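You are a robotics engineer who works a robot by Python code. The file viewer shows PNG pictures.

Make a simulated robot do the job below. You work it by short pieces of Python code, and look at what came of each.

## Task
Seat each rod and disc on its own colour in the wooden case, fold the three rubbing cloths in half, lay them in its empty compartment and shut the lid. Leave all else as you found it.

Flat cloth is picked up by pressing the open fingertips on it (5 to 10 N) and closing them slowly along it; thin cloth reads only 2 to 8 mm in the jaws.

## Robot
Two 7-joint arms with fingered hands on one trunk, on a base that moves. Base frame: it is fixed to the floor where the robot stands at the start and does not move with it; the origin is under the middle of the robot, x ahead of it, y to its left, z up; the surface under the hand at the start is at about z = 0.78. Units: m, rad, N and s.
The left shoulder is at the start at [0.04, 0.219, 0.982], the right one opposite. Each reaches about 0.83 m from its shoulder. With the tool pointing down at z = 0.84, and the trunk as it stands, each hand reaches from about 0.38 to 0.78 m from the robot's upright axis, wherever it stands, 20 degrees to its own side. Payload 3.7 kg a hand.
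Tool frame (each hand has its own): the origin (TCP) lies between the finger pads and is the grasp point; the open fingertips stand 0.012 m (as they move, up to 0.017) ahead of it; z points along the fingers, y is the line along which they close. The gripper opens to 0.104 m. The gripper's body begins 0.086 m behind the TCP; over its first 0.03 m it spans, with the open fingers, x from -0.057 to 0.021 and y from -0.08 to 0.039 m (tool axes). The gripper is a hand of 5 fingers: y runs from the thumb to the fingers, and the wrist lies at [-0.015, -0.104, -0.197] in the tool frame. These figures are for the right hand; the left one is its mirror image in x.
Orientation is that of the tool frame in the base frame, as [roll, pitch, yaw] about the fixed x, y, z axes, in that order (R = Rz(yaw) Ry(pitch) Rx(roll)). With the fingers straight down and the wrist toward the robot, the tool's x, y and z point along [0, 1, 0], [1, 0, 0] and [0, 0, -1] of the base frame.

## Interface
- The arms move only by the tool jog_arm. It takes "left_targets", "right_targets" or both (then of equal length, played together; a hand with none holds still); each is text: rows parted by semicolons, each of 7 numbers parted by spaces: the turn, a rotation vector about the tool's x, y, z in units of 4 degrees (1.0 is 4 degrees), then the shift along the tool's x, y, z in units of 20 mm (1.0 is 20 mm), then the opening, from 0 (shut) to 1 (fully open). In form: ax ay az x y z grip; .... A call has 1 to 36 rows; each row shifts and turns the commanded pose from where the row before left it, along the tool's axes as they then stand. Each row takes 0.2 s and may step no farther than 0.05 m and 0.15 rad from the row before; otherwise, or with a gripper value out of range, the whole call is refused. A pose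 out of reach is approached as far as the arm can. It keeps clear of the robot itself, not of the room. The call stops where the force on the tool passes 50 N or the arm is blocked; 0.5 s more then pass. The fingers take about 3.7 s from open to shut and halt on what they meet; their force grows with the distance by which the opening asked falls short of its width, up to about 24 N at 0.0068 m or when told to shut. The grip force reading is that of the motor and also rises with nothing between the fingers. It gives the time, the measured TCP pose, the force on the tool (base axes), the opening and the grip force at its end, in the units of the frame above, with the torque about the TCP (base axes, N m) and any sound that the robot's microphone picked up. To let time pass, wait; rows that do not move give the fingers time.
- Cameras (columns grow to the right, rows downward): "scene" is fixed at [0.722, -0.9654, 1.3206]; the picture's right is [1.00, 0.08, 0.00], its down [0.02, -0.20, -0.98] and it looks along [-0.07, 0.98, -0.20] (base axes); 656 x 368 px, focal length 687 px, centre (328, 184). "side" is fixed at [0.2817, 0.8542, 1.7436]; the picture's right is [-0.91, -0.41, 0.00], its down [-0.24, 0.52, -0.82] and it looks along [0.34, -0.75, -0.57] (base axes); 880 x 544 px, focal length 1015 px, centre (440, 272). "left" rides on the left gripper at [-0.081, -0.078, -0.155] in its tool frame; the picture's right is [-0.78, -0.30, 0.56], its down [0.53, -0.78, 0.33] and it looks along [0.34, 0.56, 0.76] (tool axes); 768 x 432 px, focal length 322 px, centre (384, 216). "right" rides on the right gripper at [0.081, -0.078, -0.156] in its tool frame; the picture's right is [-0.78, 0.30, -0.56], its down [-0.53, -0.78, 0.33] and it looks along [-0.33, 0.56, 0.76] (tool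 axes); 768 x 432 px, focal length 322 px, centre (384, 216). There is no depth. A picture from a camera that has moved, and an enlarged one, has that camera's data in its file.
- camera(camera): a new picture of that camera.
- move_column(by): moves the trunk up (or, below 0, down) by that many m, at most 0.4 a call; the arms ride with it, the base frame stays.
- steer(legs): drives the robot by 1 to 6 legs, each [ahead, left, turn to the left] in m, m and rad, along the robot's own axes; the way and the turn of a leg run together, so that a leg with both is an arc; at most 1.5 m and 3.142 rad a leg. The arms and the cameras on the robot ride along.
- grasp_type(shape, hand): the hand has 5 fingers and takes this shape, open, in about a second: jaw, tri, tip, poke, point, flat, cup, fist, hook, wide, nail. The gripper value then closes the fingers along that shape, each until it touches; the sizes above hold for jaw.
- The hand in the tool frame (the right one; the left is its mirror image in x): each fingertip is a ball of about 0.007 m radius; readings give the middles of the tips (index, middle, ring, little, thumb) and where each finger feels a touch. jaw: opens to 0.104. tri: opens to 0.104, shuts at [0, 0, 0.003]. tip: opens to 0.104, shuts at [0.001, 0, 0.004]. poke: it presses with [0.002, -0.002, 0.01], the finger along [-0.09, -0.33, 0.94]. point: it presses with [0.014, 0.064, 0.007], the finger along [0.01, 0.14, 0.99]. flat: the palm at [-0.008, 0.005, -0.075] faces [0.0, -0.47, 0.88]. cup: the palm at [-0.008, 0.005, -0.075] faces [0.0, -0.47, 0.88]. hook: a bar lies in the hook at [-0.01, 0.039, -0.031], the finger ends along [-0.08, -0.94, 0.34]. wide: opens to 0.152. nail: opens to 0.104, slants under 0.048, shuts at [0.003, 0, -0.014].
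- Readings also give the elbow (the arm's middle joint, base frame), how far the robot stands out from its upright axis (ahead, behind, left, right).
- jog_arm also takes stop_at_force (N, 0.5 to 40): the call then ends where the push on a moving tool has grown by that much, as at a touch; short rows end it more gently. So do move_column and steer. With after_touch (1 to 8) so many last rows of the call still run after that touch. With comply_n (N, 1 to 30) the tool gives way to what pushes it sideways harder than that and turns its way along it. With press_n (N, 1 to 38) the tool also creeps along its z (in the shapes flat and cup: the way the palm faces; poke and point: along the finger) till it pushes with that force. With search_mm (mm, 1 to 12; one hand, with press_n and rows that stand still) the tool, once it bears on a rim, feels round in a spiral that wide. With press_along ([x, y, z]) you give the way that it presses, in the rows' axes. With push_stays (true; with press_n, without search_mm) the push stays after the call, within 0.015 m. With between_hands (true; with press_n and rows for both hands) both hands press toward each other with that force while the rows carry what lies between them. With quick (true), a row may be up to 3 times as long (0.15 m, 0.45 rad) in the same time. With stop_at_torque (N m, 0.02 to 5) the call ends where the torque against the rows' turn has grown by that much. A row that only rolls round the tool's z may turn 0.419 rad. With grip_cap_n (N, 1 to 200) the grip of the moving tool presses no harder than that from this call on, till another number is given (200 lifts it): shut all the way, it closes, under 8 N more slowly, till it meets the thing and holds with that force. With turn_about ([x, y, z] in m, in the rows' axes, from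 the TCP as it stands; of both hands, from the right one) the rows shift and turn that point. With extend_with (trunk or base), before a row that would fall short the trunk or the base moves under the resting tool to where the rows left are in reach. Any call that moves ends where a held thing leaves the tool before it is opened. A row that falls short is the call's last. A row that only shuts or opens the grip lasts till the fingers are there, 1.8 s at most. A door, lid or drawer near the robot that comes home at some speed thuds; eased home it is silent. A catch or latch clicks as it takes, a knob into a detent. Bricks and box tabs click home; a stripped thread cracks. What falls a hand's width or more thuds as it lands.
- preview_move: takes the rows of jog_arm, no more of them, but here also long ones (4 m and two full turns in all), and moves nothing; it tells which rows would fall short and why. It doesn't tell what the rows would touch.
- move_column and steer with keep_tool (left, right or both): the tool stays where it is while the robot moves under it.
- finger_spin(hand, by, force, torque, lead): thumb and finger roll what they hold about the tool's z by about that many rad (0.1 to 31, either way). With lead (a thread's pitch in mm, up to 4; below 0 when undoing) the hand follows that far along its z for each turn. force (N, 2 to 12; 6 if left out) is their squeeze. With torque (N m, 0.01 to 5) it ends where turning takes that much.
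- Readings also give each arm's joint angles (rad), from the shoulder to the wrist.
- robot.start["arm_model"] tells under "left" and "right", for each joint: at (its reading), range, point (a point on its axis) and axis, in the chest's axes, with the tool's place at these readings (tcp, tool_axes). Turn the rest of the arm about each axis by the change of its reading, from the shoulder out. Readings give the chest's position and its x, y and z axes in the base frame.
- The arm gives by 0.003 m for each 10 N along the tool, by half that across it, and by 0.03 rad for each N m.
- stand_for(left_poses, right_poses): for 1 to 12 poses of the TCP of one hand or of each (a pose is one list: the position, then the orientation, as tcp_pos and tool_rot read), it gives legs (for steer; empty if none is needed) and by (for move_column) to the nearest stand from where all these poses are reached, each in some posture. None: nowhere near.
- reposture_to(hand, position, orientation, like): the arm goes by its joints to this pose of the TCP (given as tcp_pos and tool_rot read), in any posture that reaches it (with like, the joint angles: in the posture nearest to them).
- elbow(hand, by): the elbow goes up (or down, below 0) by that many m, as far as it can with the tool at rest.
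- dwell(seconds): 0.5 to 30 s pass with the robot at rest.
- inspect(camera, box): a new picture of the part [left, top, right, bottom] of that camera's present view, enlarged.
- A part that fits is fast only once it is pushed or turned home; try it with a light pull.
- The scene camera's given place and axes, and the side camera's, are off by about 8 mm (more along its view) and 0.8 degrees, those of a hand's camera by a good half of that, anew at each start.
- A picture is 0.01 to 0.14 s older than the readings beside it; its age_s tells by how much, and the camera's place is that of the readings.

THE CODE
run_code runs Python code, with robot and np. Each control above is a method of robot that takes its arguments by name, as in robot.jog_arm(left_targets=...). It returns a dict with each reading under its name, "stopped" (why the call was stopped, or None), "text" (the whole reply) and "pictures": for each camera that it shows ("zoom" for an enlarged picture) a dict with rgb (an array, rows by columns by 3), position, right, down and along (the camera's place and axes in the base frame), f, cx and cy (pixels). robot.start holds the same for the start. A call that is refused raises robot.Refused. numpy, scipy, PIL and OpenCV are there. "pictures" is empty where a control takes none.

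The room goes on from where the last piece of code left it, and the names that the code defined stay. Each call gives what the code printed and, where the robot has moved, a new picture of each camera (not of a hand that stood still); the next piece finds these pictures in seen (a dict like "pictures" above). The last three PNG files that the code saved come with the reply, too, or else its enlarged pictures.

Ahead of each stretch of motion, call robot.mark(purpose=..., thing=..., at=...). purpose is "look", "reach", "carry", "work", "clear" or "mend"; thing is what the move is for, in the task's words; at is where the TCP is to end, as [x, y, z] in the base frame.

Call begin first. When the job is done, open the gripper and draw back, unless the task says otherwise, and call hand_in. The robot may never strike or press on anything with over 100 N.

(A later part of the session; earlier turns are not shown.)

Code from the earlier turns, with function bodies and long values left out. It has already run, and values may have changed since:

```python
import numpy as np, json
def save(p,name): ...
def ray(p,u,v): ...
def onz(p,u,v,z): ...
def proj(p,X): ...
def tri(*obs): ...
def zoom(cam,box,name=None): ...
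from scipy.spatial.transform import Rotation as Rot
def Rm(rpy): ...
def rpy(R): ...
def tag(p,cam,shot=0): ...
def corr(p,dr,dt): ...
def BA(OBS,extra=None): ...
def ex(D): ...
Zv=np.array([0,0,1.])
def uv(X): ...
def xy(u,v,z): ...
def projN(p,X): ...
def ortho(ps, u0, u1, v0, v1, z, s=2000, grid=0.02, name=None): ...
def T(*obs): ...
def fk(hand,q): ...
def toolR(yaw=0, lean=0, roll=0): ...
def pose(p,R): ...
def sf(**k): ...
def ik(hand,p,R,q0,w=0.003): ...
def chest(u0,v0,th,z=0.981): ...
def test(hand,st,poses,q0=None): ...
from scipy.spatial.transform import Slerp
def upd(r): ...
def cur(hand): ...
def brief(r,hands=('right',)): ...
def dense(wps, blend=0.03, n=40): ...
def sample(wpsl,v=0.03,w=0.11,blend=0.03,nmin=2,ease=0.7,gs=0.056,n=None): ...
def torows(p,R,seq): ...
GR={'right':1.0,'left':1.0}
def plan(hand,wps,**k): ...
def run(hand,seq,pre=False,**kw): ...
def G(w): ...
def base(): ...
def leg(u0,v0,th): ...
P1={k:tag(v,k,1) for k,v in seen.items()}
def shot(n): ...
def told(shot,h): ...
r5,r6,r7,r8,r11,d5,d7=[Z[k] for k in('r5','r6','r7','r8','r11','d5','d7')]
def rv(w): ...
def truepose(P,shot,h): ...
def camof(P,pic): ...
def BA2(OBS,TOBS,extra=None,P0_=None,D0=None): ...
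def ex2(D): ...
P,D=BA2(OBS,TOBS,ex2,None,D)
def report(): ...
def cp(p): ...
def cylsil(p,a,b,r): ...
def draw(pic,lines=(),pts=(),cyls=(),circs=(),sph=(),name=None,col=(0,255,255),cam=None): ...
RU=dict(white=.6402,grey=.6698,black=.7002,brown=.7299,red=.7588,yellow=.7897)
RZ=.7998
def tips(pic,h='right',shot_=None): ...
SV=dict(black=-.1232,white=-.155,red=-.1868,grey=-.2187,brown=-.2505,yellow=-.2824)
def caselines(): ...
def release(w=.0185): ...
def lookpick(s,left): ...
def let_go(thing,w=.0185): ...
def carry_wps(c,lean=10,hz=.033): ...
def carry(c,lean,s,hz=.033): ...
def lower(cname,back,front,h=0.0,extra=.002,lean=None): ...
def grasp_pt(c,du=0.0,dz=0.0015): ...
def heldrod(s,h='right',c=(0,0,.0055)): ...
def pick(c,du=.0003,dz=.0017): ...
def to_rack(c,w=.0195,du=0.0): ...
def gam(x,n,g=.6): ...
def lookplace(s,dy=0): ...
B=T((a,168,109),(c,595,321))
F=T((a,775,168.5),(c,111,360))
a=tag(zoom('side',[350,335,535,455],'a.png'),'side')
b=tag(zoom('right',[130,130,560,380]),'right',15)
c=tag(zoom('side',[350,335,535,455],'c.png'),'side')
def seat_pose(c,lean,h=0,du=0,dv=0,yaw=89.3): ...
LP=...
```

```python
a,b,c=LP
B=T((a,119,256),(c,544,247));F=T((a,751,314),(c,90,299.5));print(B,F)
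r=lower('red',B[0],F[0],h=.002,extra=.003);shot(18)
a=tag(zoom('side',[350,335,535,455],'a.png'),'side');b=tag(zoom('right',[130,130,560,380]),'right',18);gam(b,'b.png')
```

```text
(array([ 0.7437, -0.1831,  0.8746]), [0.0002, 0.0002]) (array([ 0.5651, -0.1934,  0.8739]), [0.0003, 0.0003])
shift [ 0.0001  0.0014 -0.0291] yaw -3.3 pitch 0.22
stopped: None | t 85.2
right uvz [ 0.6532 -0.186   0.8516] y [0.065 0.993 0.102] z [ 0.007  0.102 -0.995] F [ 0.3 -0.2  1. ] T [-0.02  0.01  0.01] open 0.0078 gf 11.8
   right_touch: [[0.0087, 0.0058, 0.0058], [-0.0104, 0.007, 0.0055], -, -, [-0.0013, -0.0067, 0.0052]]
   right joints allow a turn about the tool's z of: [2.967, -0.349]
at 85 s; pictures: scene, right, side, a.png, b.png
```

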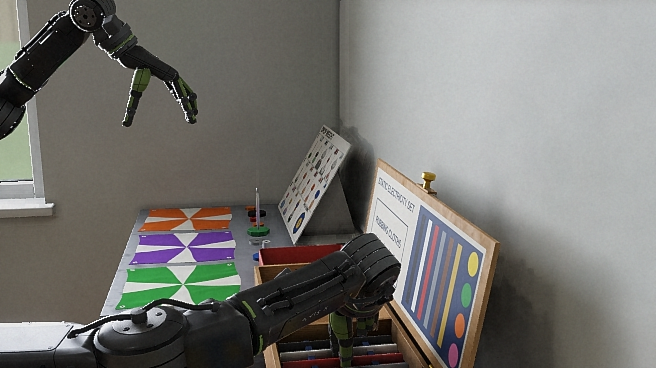

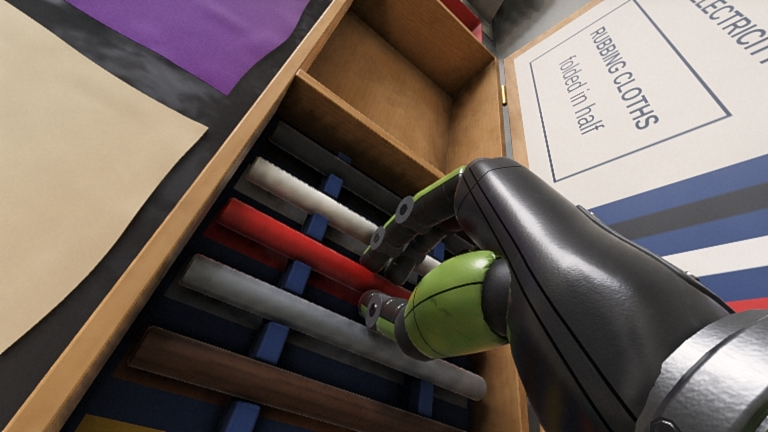

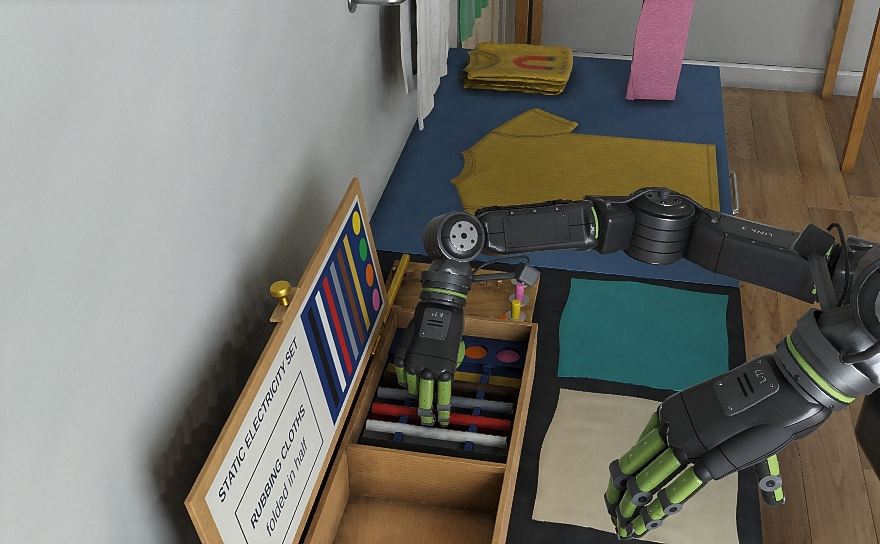

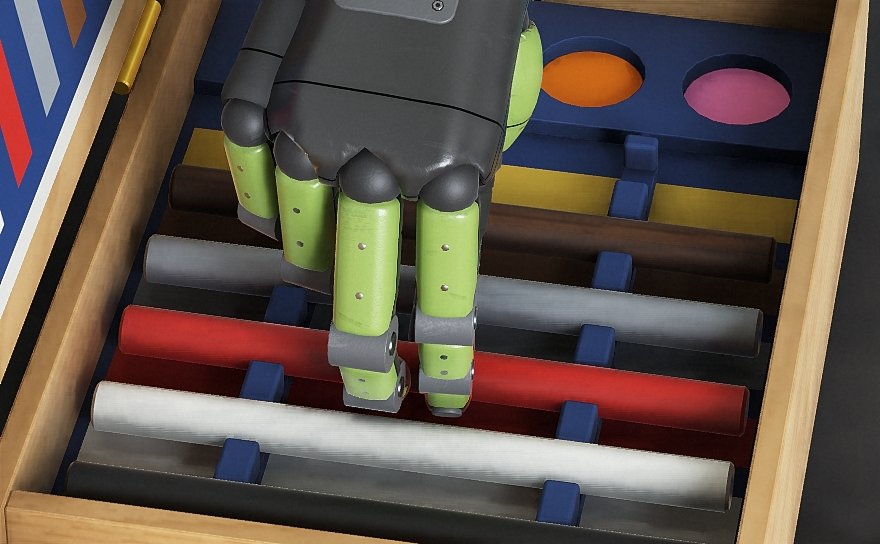

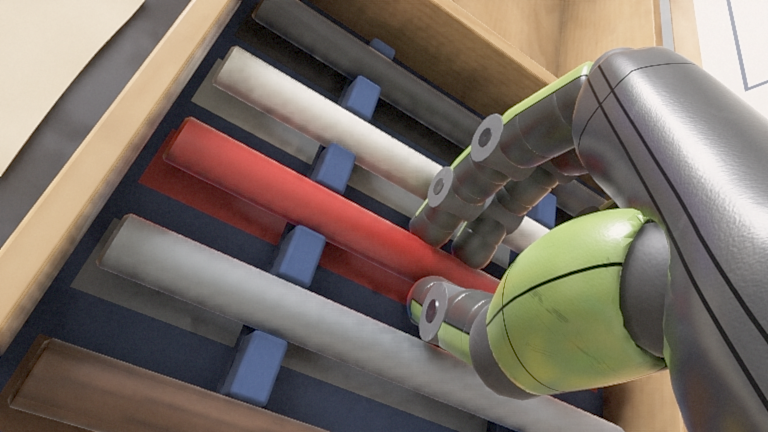

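```python
p,R=cur('right');robot.mark(purpose='clear',thing='red rod',at=(p+[0,0,.03]).tolist())
r=run('right',[(p+[0,0,.0003],R,G(.0155)),(p+[0,0,.0012],R,G(.0155)),(p+[0,0,.0012],R,G(.0155))])
robot.mark(purpose='reach',thing='yellow rod',at=grasp_pt('yellow').tolist())
r=run('right',plan('right',to_rack('yellow',du=-.0003,w=.021),v=.035,w=.12));shot(19)
a=tag(zoom('side',[365,205,515,315]),'side');b=tag(zoom('right',[200,180,480,340]),'right',19)
cy=[(xy(RU[c],-.419,RZ),xy(RU[c],-.598,RZ),.007) for c in ['yellow']]
draw(a,cyls=cy,sph=tips(a),name='a.png');draw(b,cyls=cy,sph=tips(b),name='b.png')
c=tag(zoom('side',[350,335,535,455],'c.png'),'side')
```

```text
stopped: None | t 86.7
right uvz [ 0.6529 -0.1859  0.8519] y [0.065 0.993 0.102] z [ 0.007  0.102 -0.995] F [ 0.2  0.5 -0.1] T [-0.04  0.04  0.02] open 0.0144 gf 0.0
   right joints allow a turn about the tool's z of: [2.967, -0.349]
stopped: None | t 90.8
right uvz [ 0.7868 -0.5096  0.8246] y [ 0.953 -0.007  0.304] z [ 0.304  0.005 -0.953] F [-0.5 -0.1  0.3] T [-0.   -0.01 -0.01] open 0.0195 gf 0.1
   right joints allow a turn about the tool's z of: [1.396, 0.0]
at 91 s; pictures: scene, right, side, a.png, b.png, c.png
```

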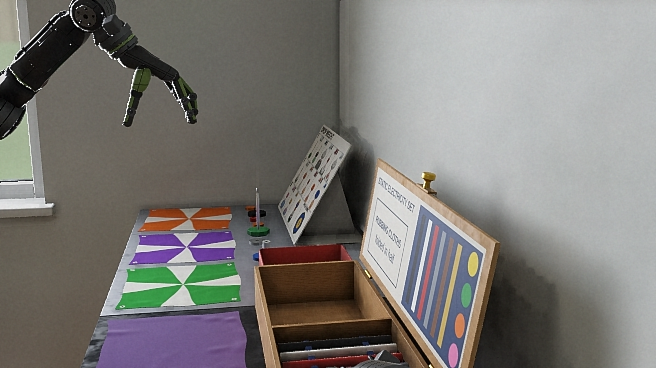

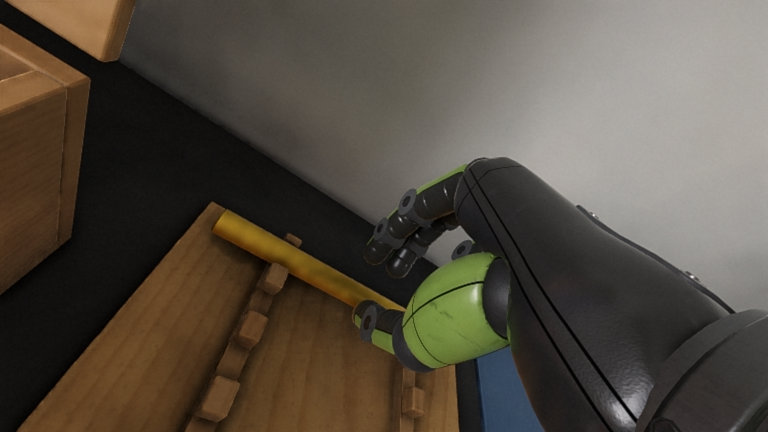

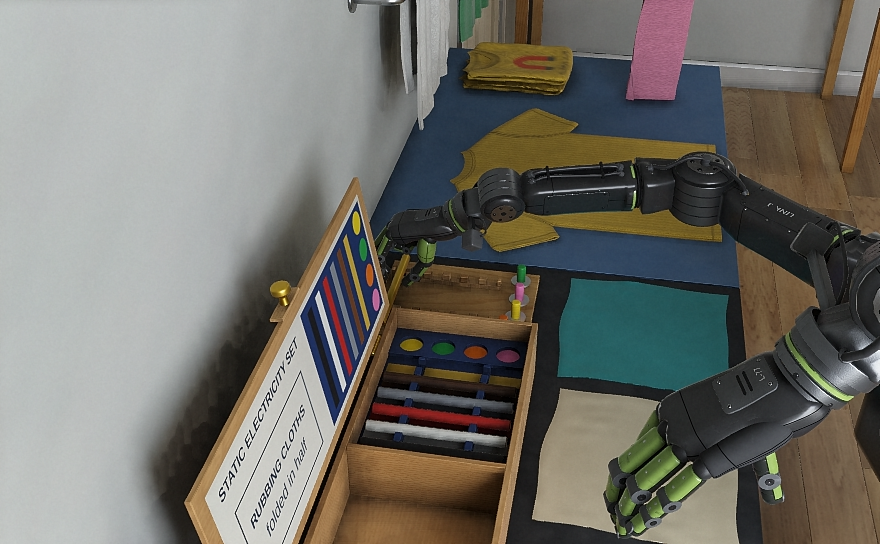

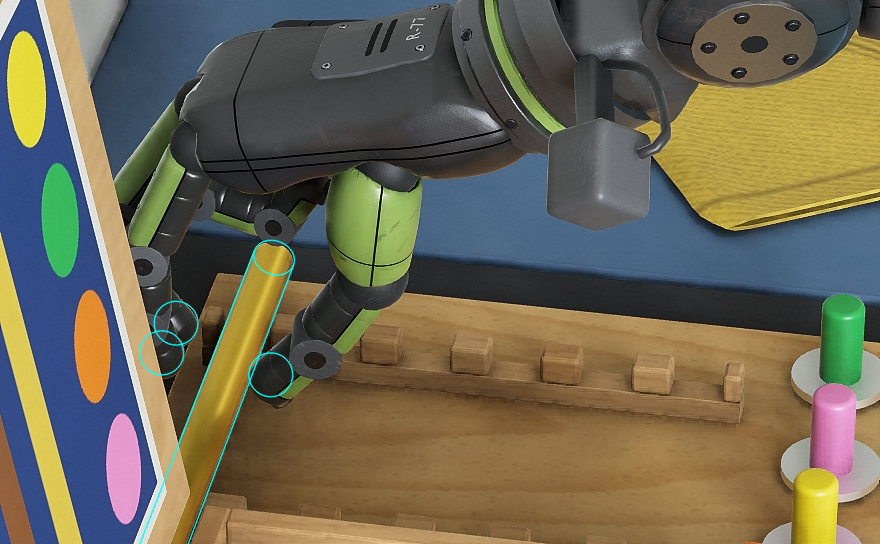

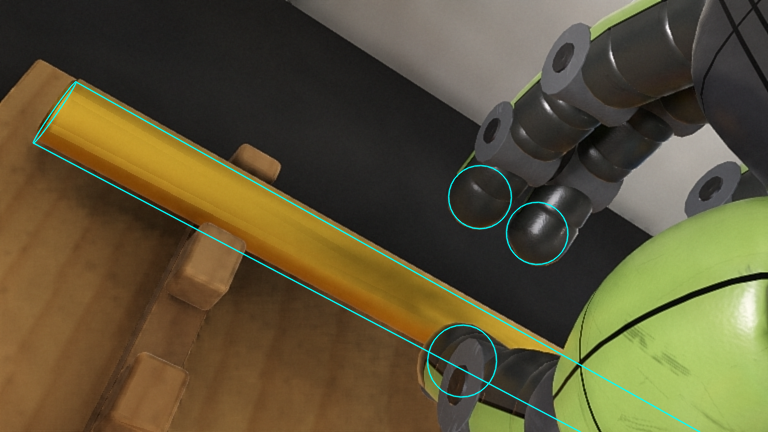

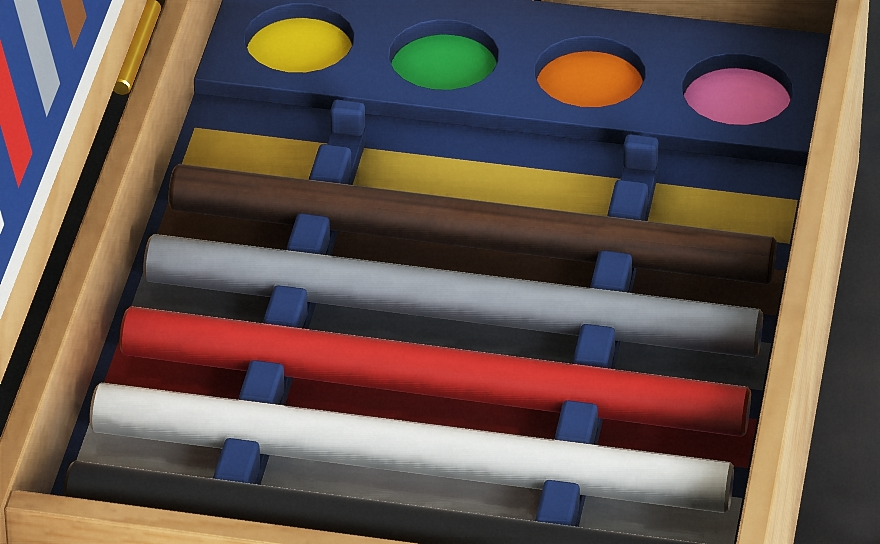

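```python
if pick('yellow',du=-.0002,dz=.0005):
    carry('yellow',11,20);LP=lookplace(20,-15)
```

```text
stopped: None | t 92.5
right uvz [ 0.7876 -0.5078  0.8055] y [ 0.951 -0.002  0.31 ] z [ 0.31  -0.004 -0.951] F [ 0.   0.1 -0.4] T [-0.   -0.05 -0.01] open 0.0195 gf 0.0
   right joints allow a turn about the tool's z of: [1.396, 0.0]
stopped: None | t 93.8
right uvz [ 0.7878 -0.5076  0.8059] y [0.951 0.005 0.31 ] z [ 0.31  -0.    -0.951] F [-0.   0.2  0.8] T [-0.01 -0.01 -0.03] open 0.0093 gf 11.5
   right_touch: [[0.0091, 0.0065, 0.0047], [-0.0075, 0.0061, 0.003], -, -, [0.0001, -0.0067, 0.0042]]
   right joints allow a turn about the tool's z of: [1.396, 0.0]
stopped: None | t 98.9
right uvz [ 0.6532 -0.2837  0.8821] y [0.017 0.982 0.19 ] z [ 0.001  0.19  -0.982] F [ 0.   0.6 -2.7] T [-0.04  0.01  0.  ] open 0.0097 gf 12.0
   right_touch: [[0.0087, 0.0047, 0.0039], [-0.0076, 0.0064, 0.004], -, -, [0.0007, -0.0084, 0.0046]]
   right joints allow a turn about the tool's z of: [3.491, -0.175]
at 99 s; pictures: scene, right, side, a.png, b.png, c.png
```

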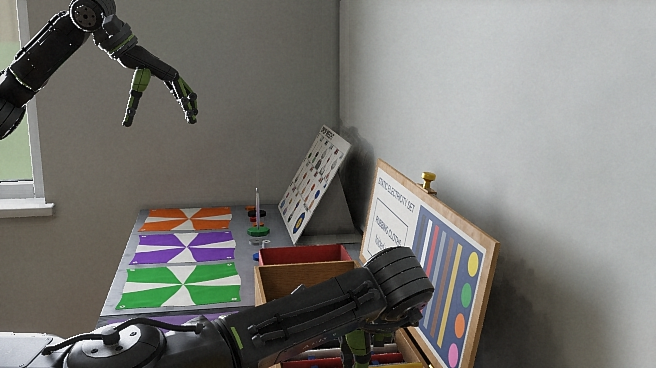

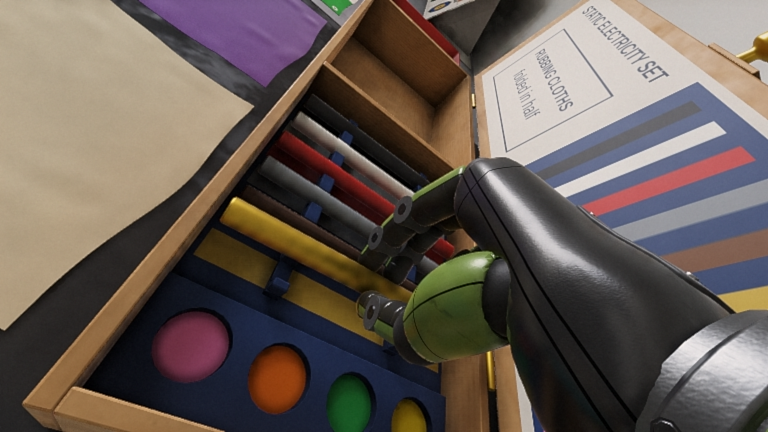

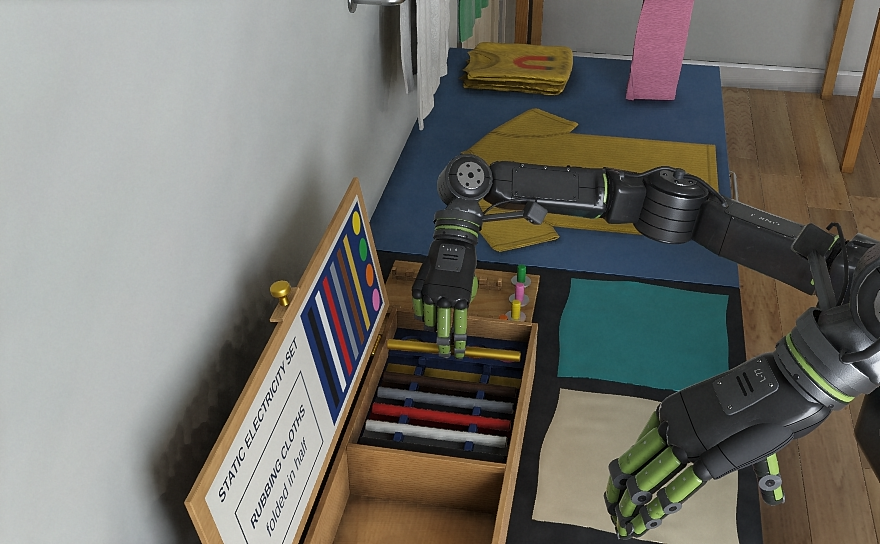

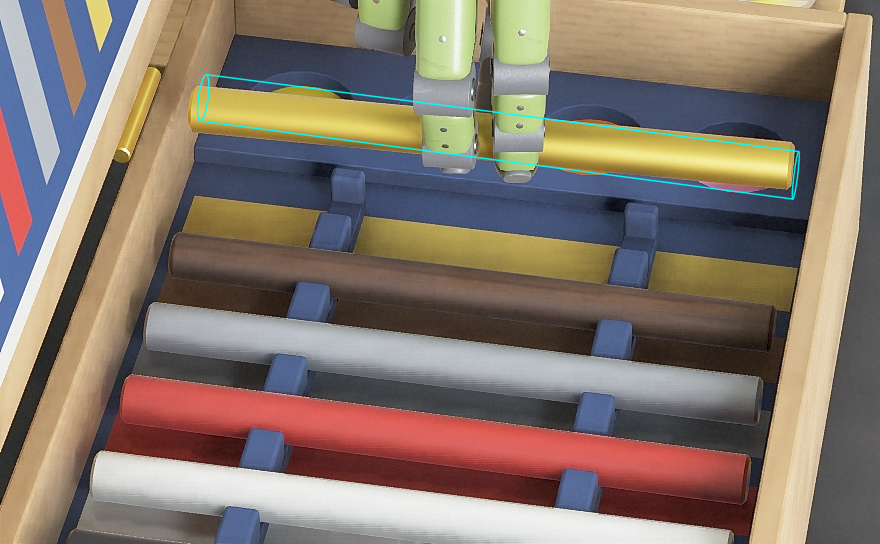

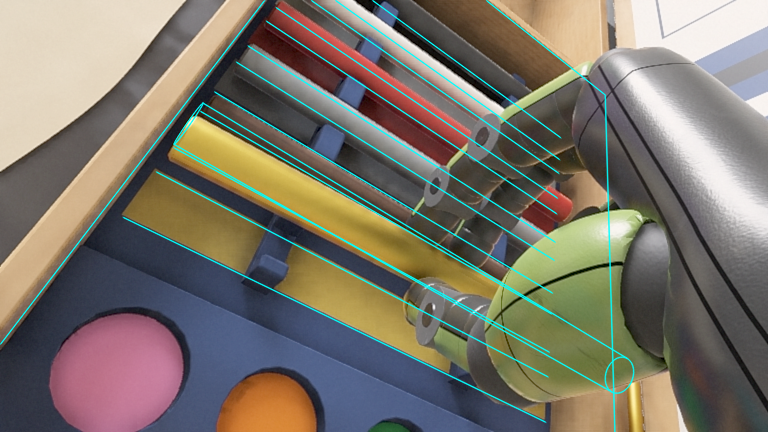

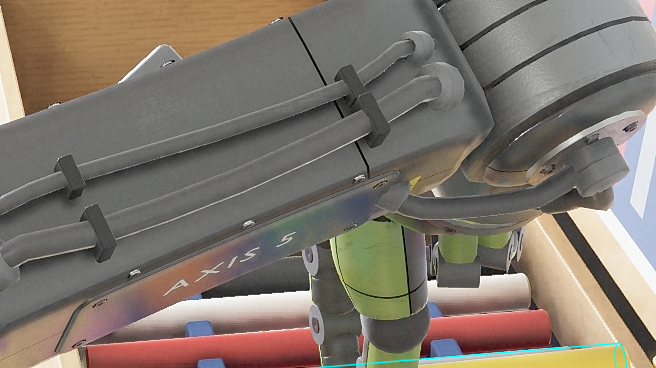

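```python
a,b,c=LP
P[(20,'right')]=np.array([0,0,0,.0005,0,-.0015])
B=T((a,195,110),(c,622,369));F=T((a,790,166),(b,184,139));print(B,F)
# check with the back tip of the rod seen under the thumb
print(proj(cp(b),xy(*B[0])))
r=lower('yellow',B[0],F[0],h=.001,extra=.003);shot(21)
a=tag(zoom('side',[350,320,535,440],'a.png'),'side');b=tag(zoom('right',[100,130,560,432]),'right',21);gam(b,'b.png')
```

```text
(array([ 0.7443, -0.2818,  0.8733]), [0.0004, 0.0004]) (array([ 0.5658, -0.2866,  0.8756]), [0.0002, 0.0002])
[617.52380144 370.69450383]
shift [-0.0005  0.0017 -0.0302] yaw -1.54 pitch -0.74
stopped: None | t 101.5
right uvz [ 0.6532 -0.2821  0.8501] y [0.035 0.981 0.189] z [ 0.021  0.189 -0.982] F [-0.2  0.3 -1.2] T [-0.03 -0.01  0.  ] open 0.0099 gf 12.0
   right_touch: [[0.0101, 0.0054, 0.0042], [-0.0079, 0.0056, 0.0042], -, -, [0.0022, -0.0088, 0.0032]]
   right joints allow a turn about the tool's z of: [3.491, -0.349]
at 102 s; pictures: scene, right, side, a.png, b.png
```

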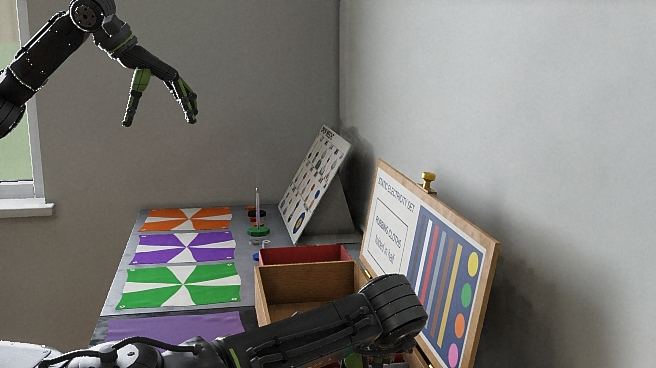

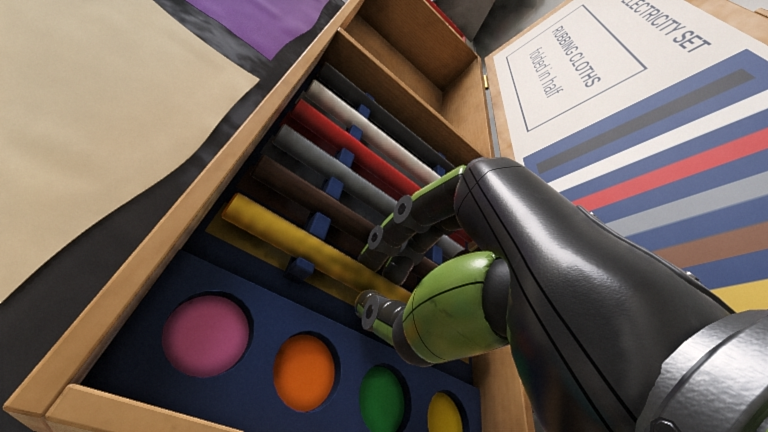

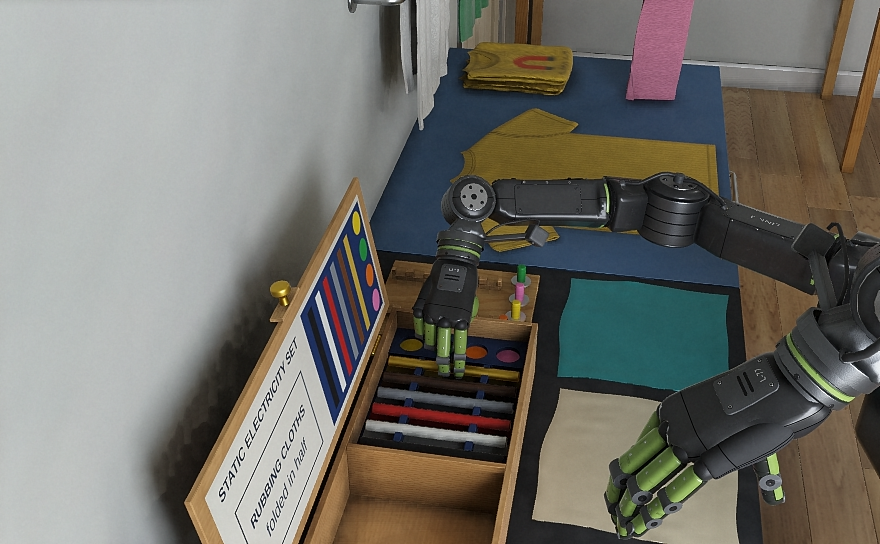

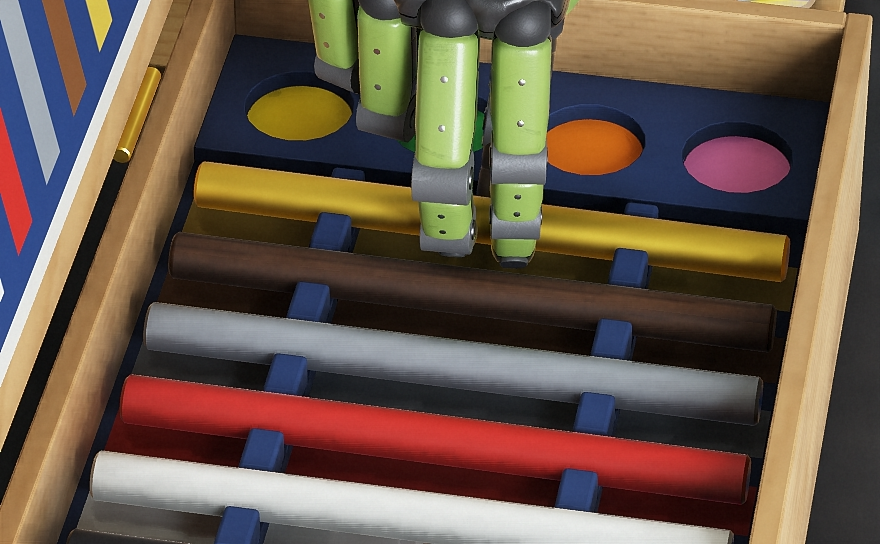

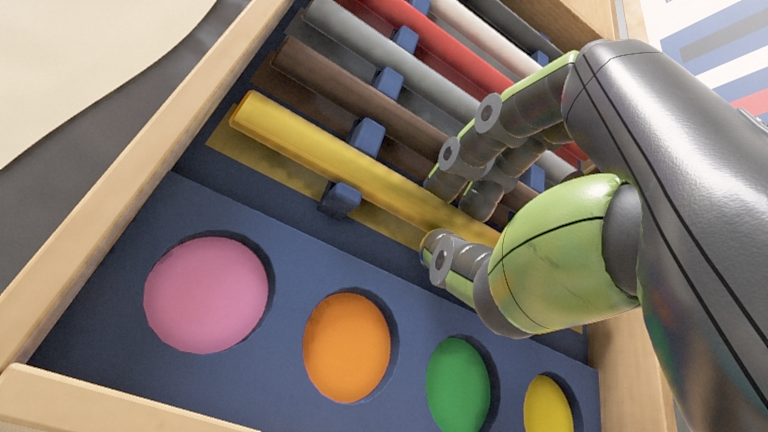

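```python
WU=dict(yellow=.7245,green=.6783,orange=.6322,pink=.586);WV=-.3345
DP=dict(green=(.5967,-.5826),pink=(.5935,-.5329),yellow=(.5936,-.4864),orange=(.6074,-.4457))
def wells(zt=.839,zb=.833,r=.017): return [(xy(u,WV,z),Zv,r) for u in WU.values() for z in(zt,)]
e=tag(zoom('side',[385,315,535,385]),'side')
ci=[(xy(u,v,z),Zv,r) for u,v in DP.values() for z,r in((.788,.0155),(.784,.0155),(.815,.0062))]
x=dict(r8);x['rgb']=np.clip(255*(r8['rgb']/255.)**.6,0,255).astype(np.uint8);draw(x,circs=wells(),name='a.png')
x=dict(d5);x['rgb']=np.clip(255*(d5['rgb']/255.)**.6,0,255).astype(np.uint8);draw(x,circs=wells(),name='b.png')
draw(r11,circs=ci,name='c.png')
print(T((d5,328,90),(r8,326,125)),T((d5,443,104),(r8,240,181)),T((d5,560,118),(r8,122,256)))
```

```text
(array([ 0.7242, -0.3345,  0.8332]), [0.0003, 0.0003]) (array([ 0.6782, -0.3347,  0.8328]), [0.0006, 0.0006]) (array([ 0.6319, -0.3348,  0.8329]), [0.0006, 0.0006])
at 102 s; pictures: a.png, b.png, c.png
```

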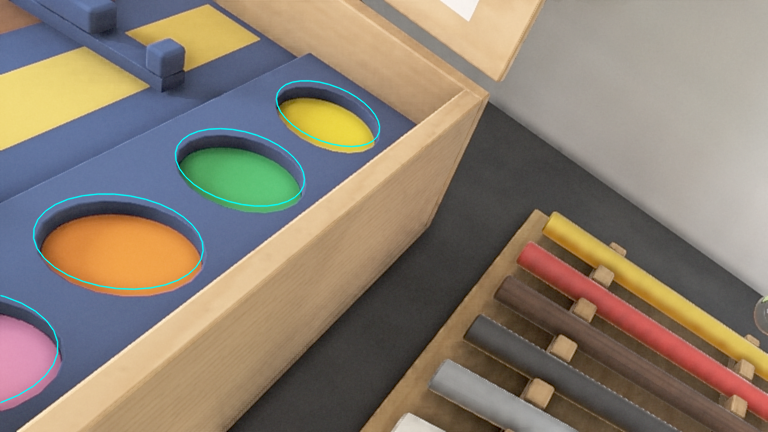

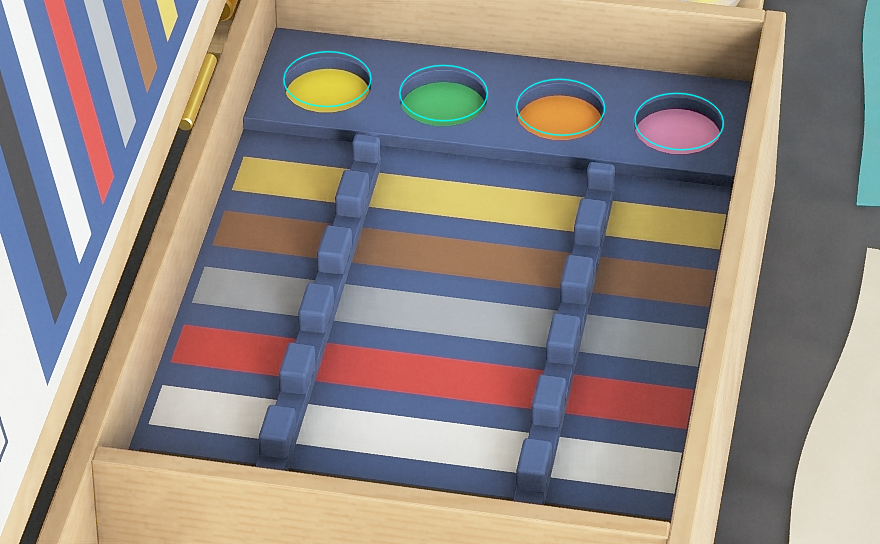

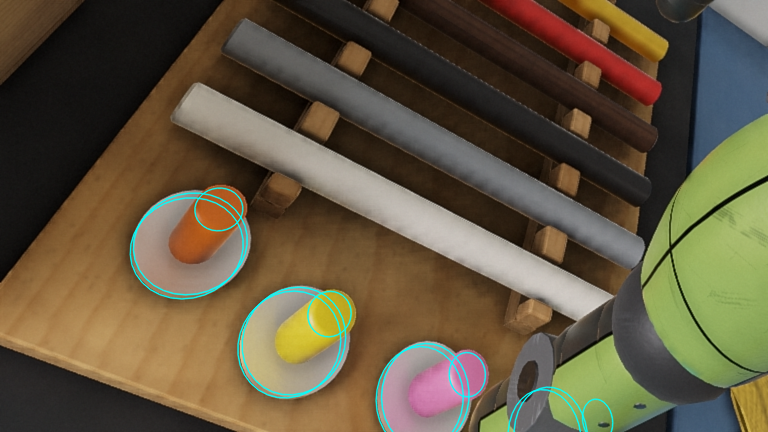

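```python
def fingers(y=.0145):
    ch=[[(.0088,y,0),(.0088,y+.0069,.0133),(.0088,y+.0165,.037),(.01,.01,.08)],[(-.0088,y,0),(-.0088,y+.0145,.0098),(-.0088,y+.0285,.037),(-.008,.015,.085)],[(0,-y,.001),(0,-y-.0135,.017),(0,-y-.026,.04)],[(-.045,.025,.055),(-.05,.0,.085)],[(-.027,.035,.055),(-.027,.01,.085)]]
    out=[]
    for c in ch:
        c=np.array(c)
        for i in range(len(c)-1): out+=[c[i]+(c[i+1]-c[i])*t for t in np.linspace(0,1,8)]
    out=np.array(out);out[:,2]=.004-out[:,2];return out
def clear(u,v,zb,R):
    X=np.array([uv(xy(u,v,zb)+R@(q-[0,.0017,.004])) for q in fingers()]);dz=np.maximum(X[:,2]-.866,0)
    d=[np.hypot(np.maximum(X[:,0]-.558,0),dz).min(),np.hypot(np.maximum(.7515-X[:,0],0),dz).min(),np.hypot(np.maximum(X[:,1]+.3675,0),dz).min(),((.7635+.18*(X[:,2]-.866)-X[:,0])*.98).min()]
    return ((np.array(d)-.0075)*1000).round(1)
for yaw in(0,30,45,60,90): print('pink',yaw,clear(.586,WV,.8585,toolR(yaw,0)))
for yaw in(0,-20,-35,-50):
    for l in(0,6,12): print('yellow',yaw,l,clear(.7243,WV,.8585,toolR(yaw,l)))
```

```text
pink 0 [ -2.6 120.2  16.7 131.2]
pink 30 [ -0.  121.3  12.9 132.3]
pink 45 [  3.4 119.    7.7 127.5]
pink 60 [  8.4 116.8   4.  125.2]
pink 90 [ 11.7 122.    1.2 130.7]
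yellow 0 0 [120.8  -5.3  16.7  -4.4]
yellow 0 6 [115.8  -2.9  16.7   0.4]
yellow 0 12 [111.4  -0.2  16.7   5.4]
yellow -20 0 [123.2  -2.4   8.1   1. ]
yellow -20 6 [1.186e+02 1.000e-01 9.100e+00 5.500e+00]
yellow -20 12 [114.4   3.   10.4  10.3]
yellow -35 0 [128.2   0.4   2.9   7.7]
yellow -35 6 [124.    1.8   4.4  11.4]
yellow -35 12 [120.2   3.1   6.5  14.4]
yellow -50 0 [135.4   1.8  -0.7  11.1]
yellow -50 6 [131.9   2.9   1.4  14.1]
yellow -50 12 [128.9   3.9   4.   15.6]
at 102 s; pictures: none, as the robot has not moved
```

```python
DY=dict(pink=(52,0),orange=(25,0),green=(0,0),yellow=(-35,5))
HP=np.array([0,.0015,.004])
def disc_pt(c,dz=0):
    R=toolR(*DY[c]);return xy(DP[c][0]-.0003,DP[c][1],.8105+.0012+dz)-R@HP,R
def to_disc(c,w=.022):
    p,R=cur('right');u,v,z=uv(p);hov,Rd=disc_pt(c,.02);hu,hv,hz=uv(hov)
    Rh=Slerp([0,1],Rot.from_matrix([R,Rd]))
    return [(xy(u,v,z+.025),R,GR['right']),(xy(u+(hu-u)*.2,v-.02,.898),Rh(.2).as_matrix(),G(w)),(xy(hu,min(hv+.025,-.425),.895),Rh(.85).as_matrix(),G(w)),(hov+[0,0,.025],Rd,G(w)),(hov,Rd,G(w))]
def disccircs(c): u,v=DP[c];return [(xy(u,v,z),Zv,r) for z,r in((.788,.015),(.8155,.006))]
def lookdisc(s,c):
    q=proj(cp(P1['side']),xy(*DP[c],.815));a=tag(zoom('side',[int(q[0]-74),int(q[1]-50),int(q[0]+74),int(q[1]+42)]),'side');b=tag(zoom('right',[290,220,470,350]),'right',s)
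    draw(a,circs=disccircs(c),sph=tips(a),name='a.png');draw(b,circs=disccircs(c),sph=tips(b),name='b.png');return a,b
let_go('yellow rod',.017)
robot.mark(purpose='reach',thing='pink disc',at=disc_pt('pink')[0].tolist())
r=run('right',plan('right',to_disc('pink'),v=.033,w=.12));shot(22)
LK=lookdisc(22,'pink')
c=tag(zoom('side',[350,335,535,455],'c.png'),'side')
```

```text
stopped: None | t 102.6
right uvz [ 0.6531 -0.2816  0.8486] y [0.035 0.981 0.189] z [ 0.021  0.189 -0.982] F [-0.1  0.2 -0.3] T [-0.01 -0.02 -0.01] open 0.0167 gf 0.0
   right joints allow a turn about the tool's z of: [3.491, -0.349]
stopped: None | t 106.2
right uvz [ 0.5911 -0.5344  0.8364] y [0.616 0.788 0.004] z [ 0.004  0.002 -1.   ] F [-0.3  0.4 -0.3] T [-0.04 -0.03 -0.03] open 0.0221 gf 0.0
   right joints allow a turn about the tool's z of: [3.491, -1.047]
at 106 s; pictures: scene, right, side, a.png, b.png, c.png
```

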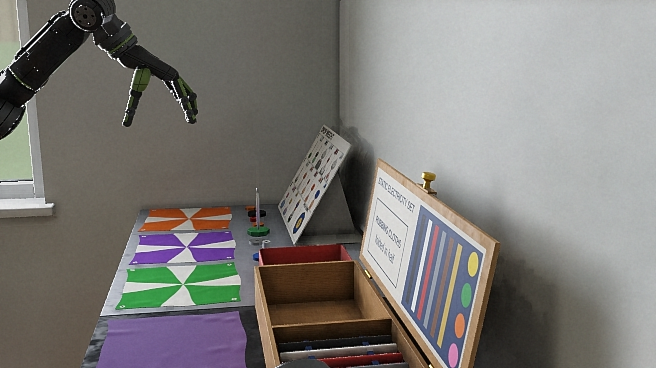

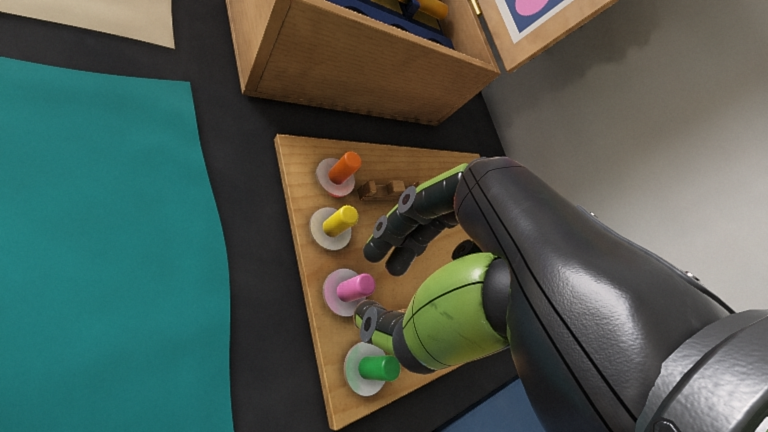

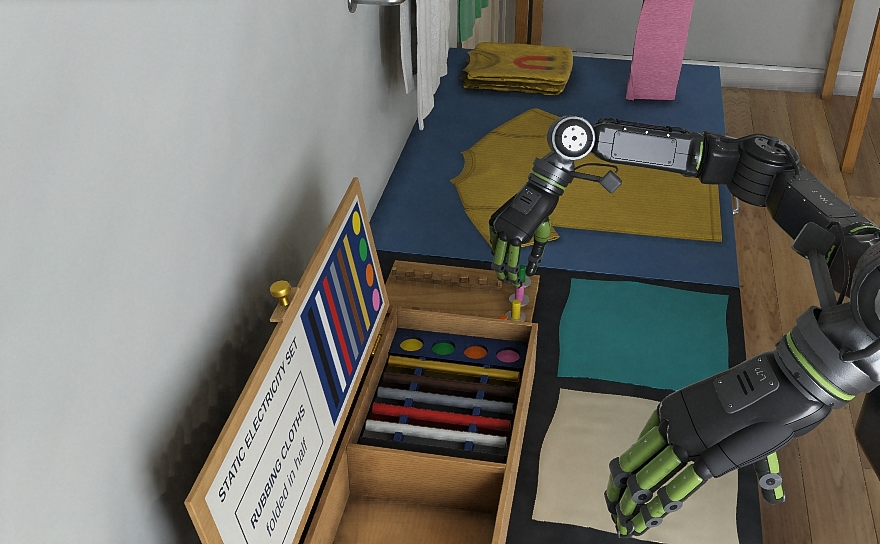

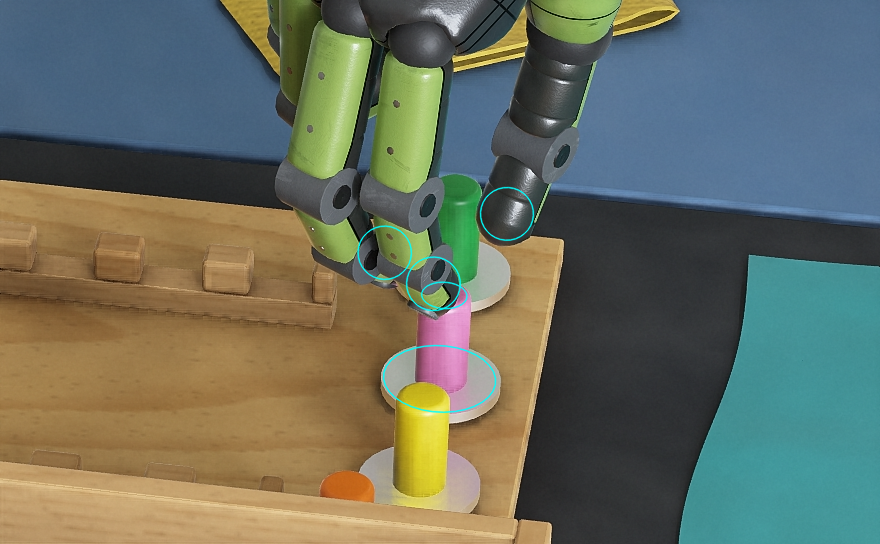

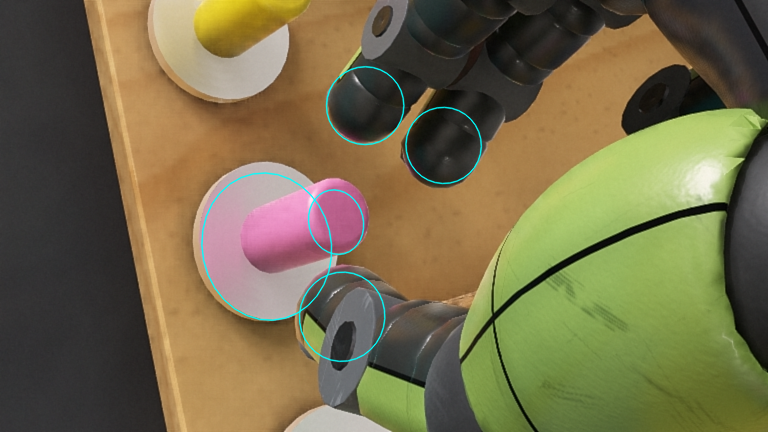

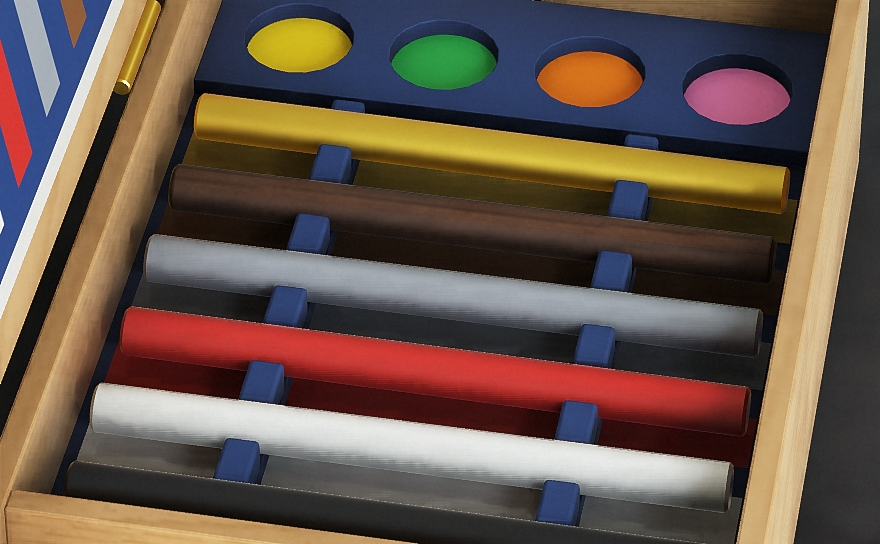

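```python
def pickdisc(c,off=(0,0,0)):
    tg,Rd=disc_pt(c);tg=tg+xy(*off)
    r=run('right',plan('right',[(tg,Rd,GR['right'])],v=.008),stop_at_force=3)
    if r['stopped']: return False
    p,R=cur('right');r=run('right',[(p,R,0.0)],grip_cap_n=7);print(r['right_fingertips'])
    return True
def well_pt(c,h=0):
    R=toolR(*DY[c]);return xy(WU[c]-.0005,WV,.8305+.0265+.0012+h)-R@HP,R
def carrydisc(c,s,h=.014):
    p,R=cur('right');u,v,z=uv(p);hov,Rd=well_pt(c,h);hu,hv,hz=uv(hov)
    robot.mark(purpose='carry',thing=c+' disc',at=well_pt(c)[0].tolist())
    wps=[(xy(u,v,z+.045),R,0),(xy(u+(hu-u)*.3,min(v+.03,-.43),.918),Rd,0),(xy(hu,hv,.922),Rd,0),(hov,Rd,0)]
    r=run('right',plan('right',wps,v=.026,blend=.028));shot(s);return r
def lookwell(s,c):
    q=proj(cp(P1['side']),xy(WU[c],WV,.85));a=tag(zoom('side',[int(q[0]-74),int(q[1]-50),int(q[0]+74),int(q[1]+42)]),'side');b=tag(zoom('right',[280,235,440,350]),'right',s)
    p,R=truepose(P,s,'right');m=p+R@HP-[0,0,.0225]
    ci=[(xy(WU[c],WV,.836),Zv,.0172)]
    for x,n in((a,'a.png'),(b,'b.png')):
        y=dict(x);y['rgb']=np.clip(255*(x['rgb']/255.)**.7,0,255).astype(np.uint8);draw(y,circs=ci,pts=[m],name=n)
    return a,b
if pickdisc('pink',(0.0003,0,0.0003)):
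    shot(23);LK=lookdisc(23,'pink')
```

```text
stopped: None | t 107.6
right uvz [ 0.5927 -0.5333  0.8156] y [0.614 0.789 0.004] z [ 0.004  0.002 -1.   ] F [-0.2 -0.  -0.1] T [ 0.   -0.02 -0.02] open 0.0221 gf 0.1
   right joints allow a turn about the tool's z of: [3.491, -1.047]
stopped: None | t 109.3
right uvz [ 0.5926 -0.5337  0.8157] y [0.614 0.789 0.004] z [ 0.002  0.003 -1.   ] F [-0.1  0.2  0. ] T [-0.03 -0.03 -0.03] open 0.0067 gf 5.2
   right_touch: [[0.0051, 0.0054, 0.0043], [-0.0046, 0.0045, 0.0049], -, -, [-0.0011, -0.0075, 0.0033]]
   right joints allow a turn about the tool's z of: [3.491, -1.047]
[[0.0091, 0.0078, 0.0039], [-0.0086, 0.0087, 0.0032], [-0.0251, -0.0062, -0.0601], [-0.0359, -0.0081, -0.0658], [0.0, -0.013, 0.0033]]
at 109 s; pictures: scene, right, side, a.png, b.png
```

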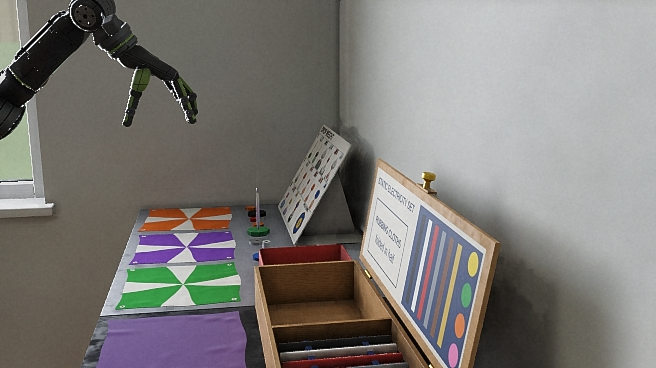

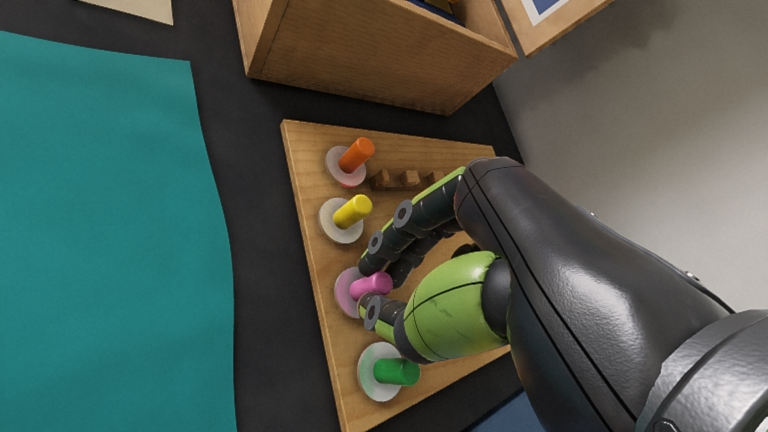

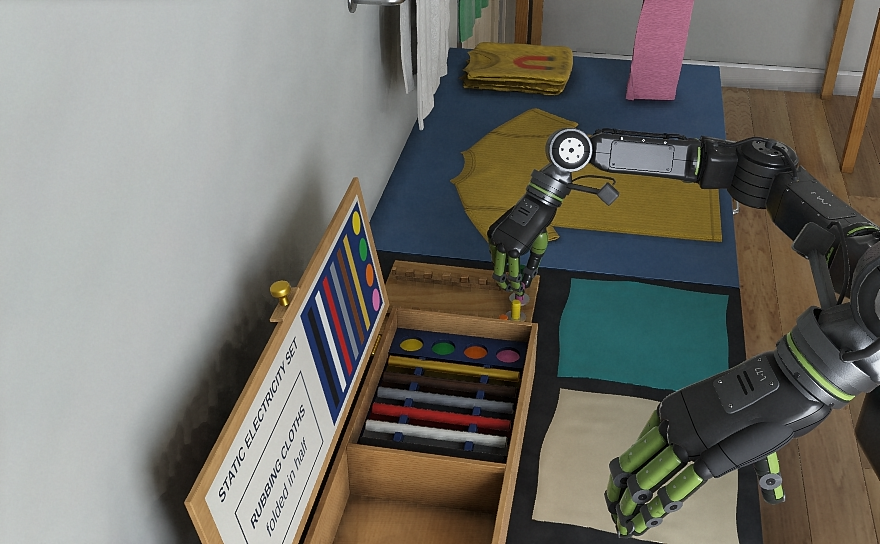

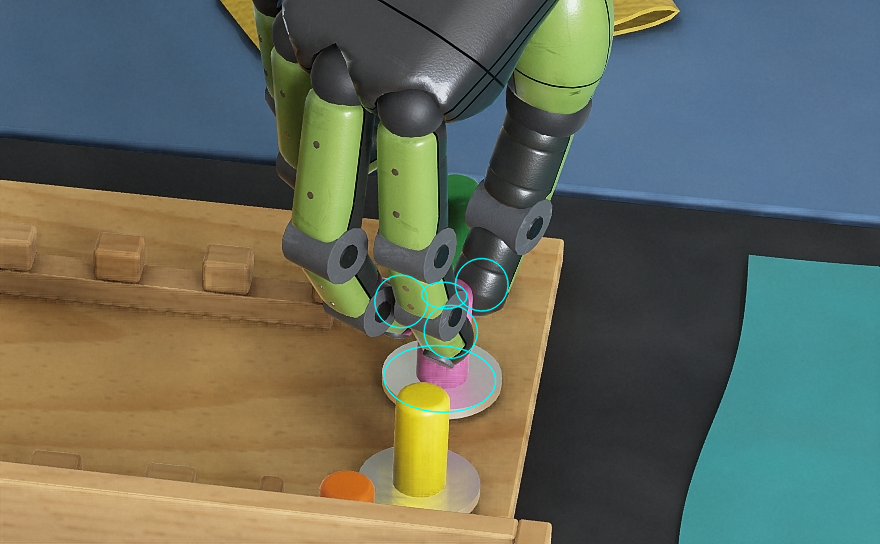

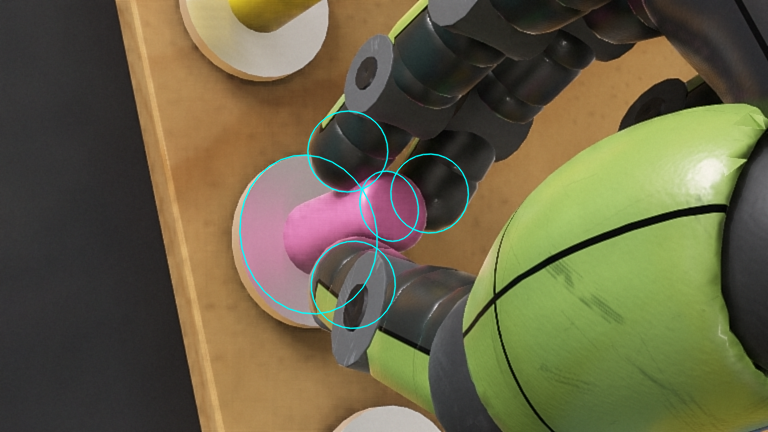

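```python
HP=np.array([0,-.0005,.004])
carrydisc('pink',24,h=.012);LW=lookwell(24,'pink')
```

```text
stopped: None | t 112.8
right uvz [ 0.5874 -0.3334  0.8729] y [ 0.616  0.788 -0.009] z [-0.007 -0.006 -1.   ] F [-0.3  0.4 -0.5] T [-0.03 -0.05 -0.04] open 0.0067 gf 7.2
   right_touch: [[0.005, 0.0043, 0.0043], [-0.0055, 0.0038, 0.0025], -, -, [-0.0003, -0.0074, 0.0025]]
   right joints allow a turn about the tool's z of: [3.142, -1.571]
at 113 s; pictures: scene, right, side, a.png, b.png
```

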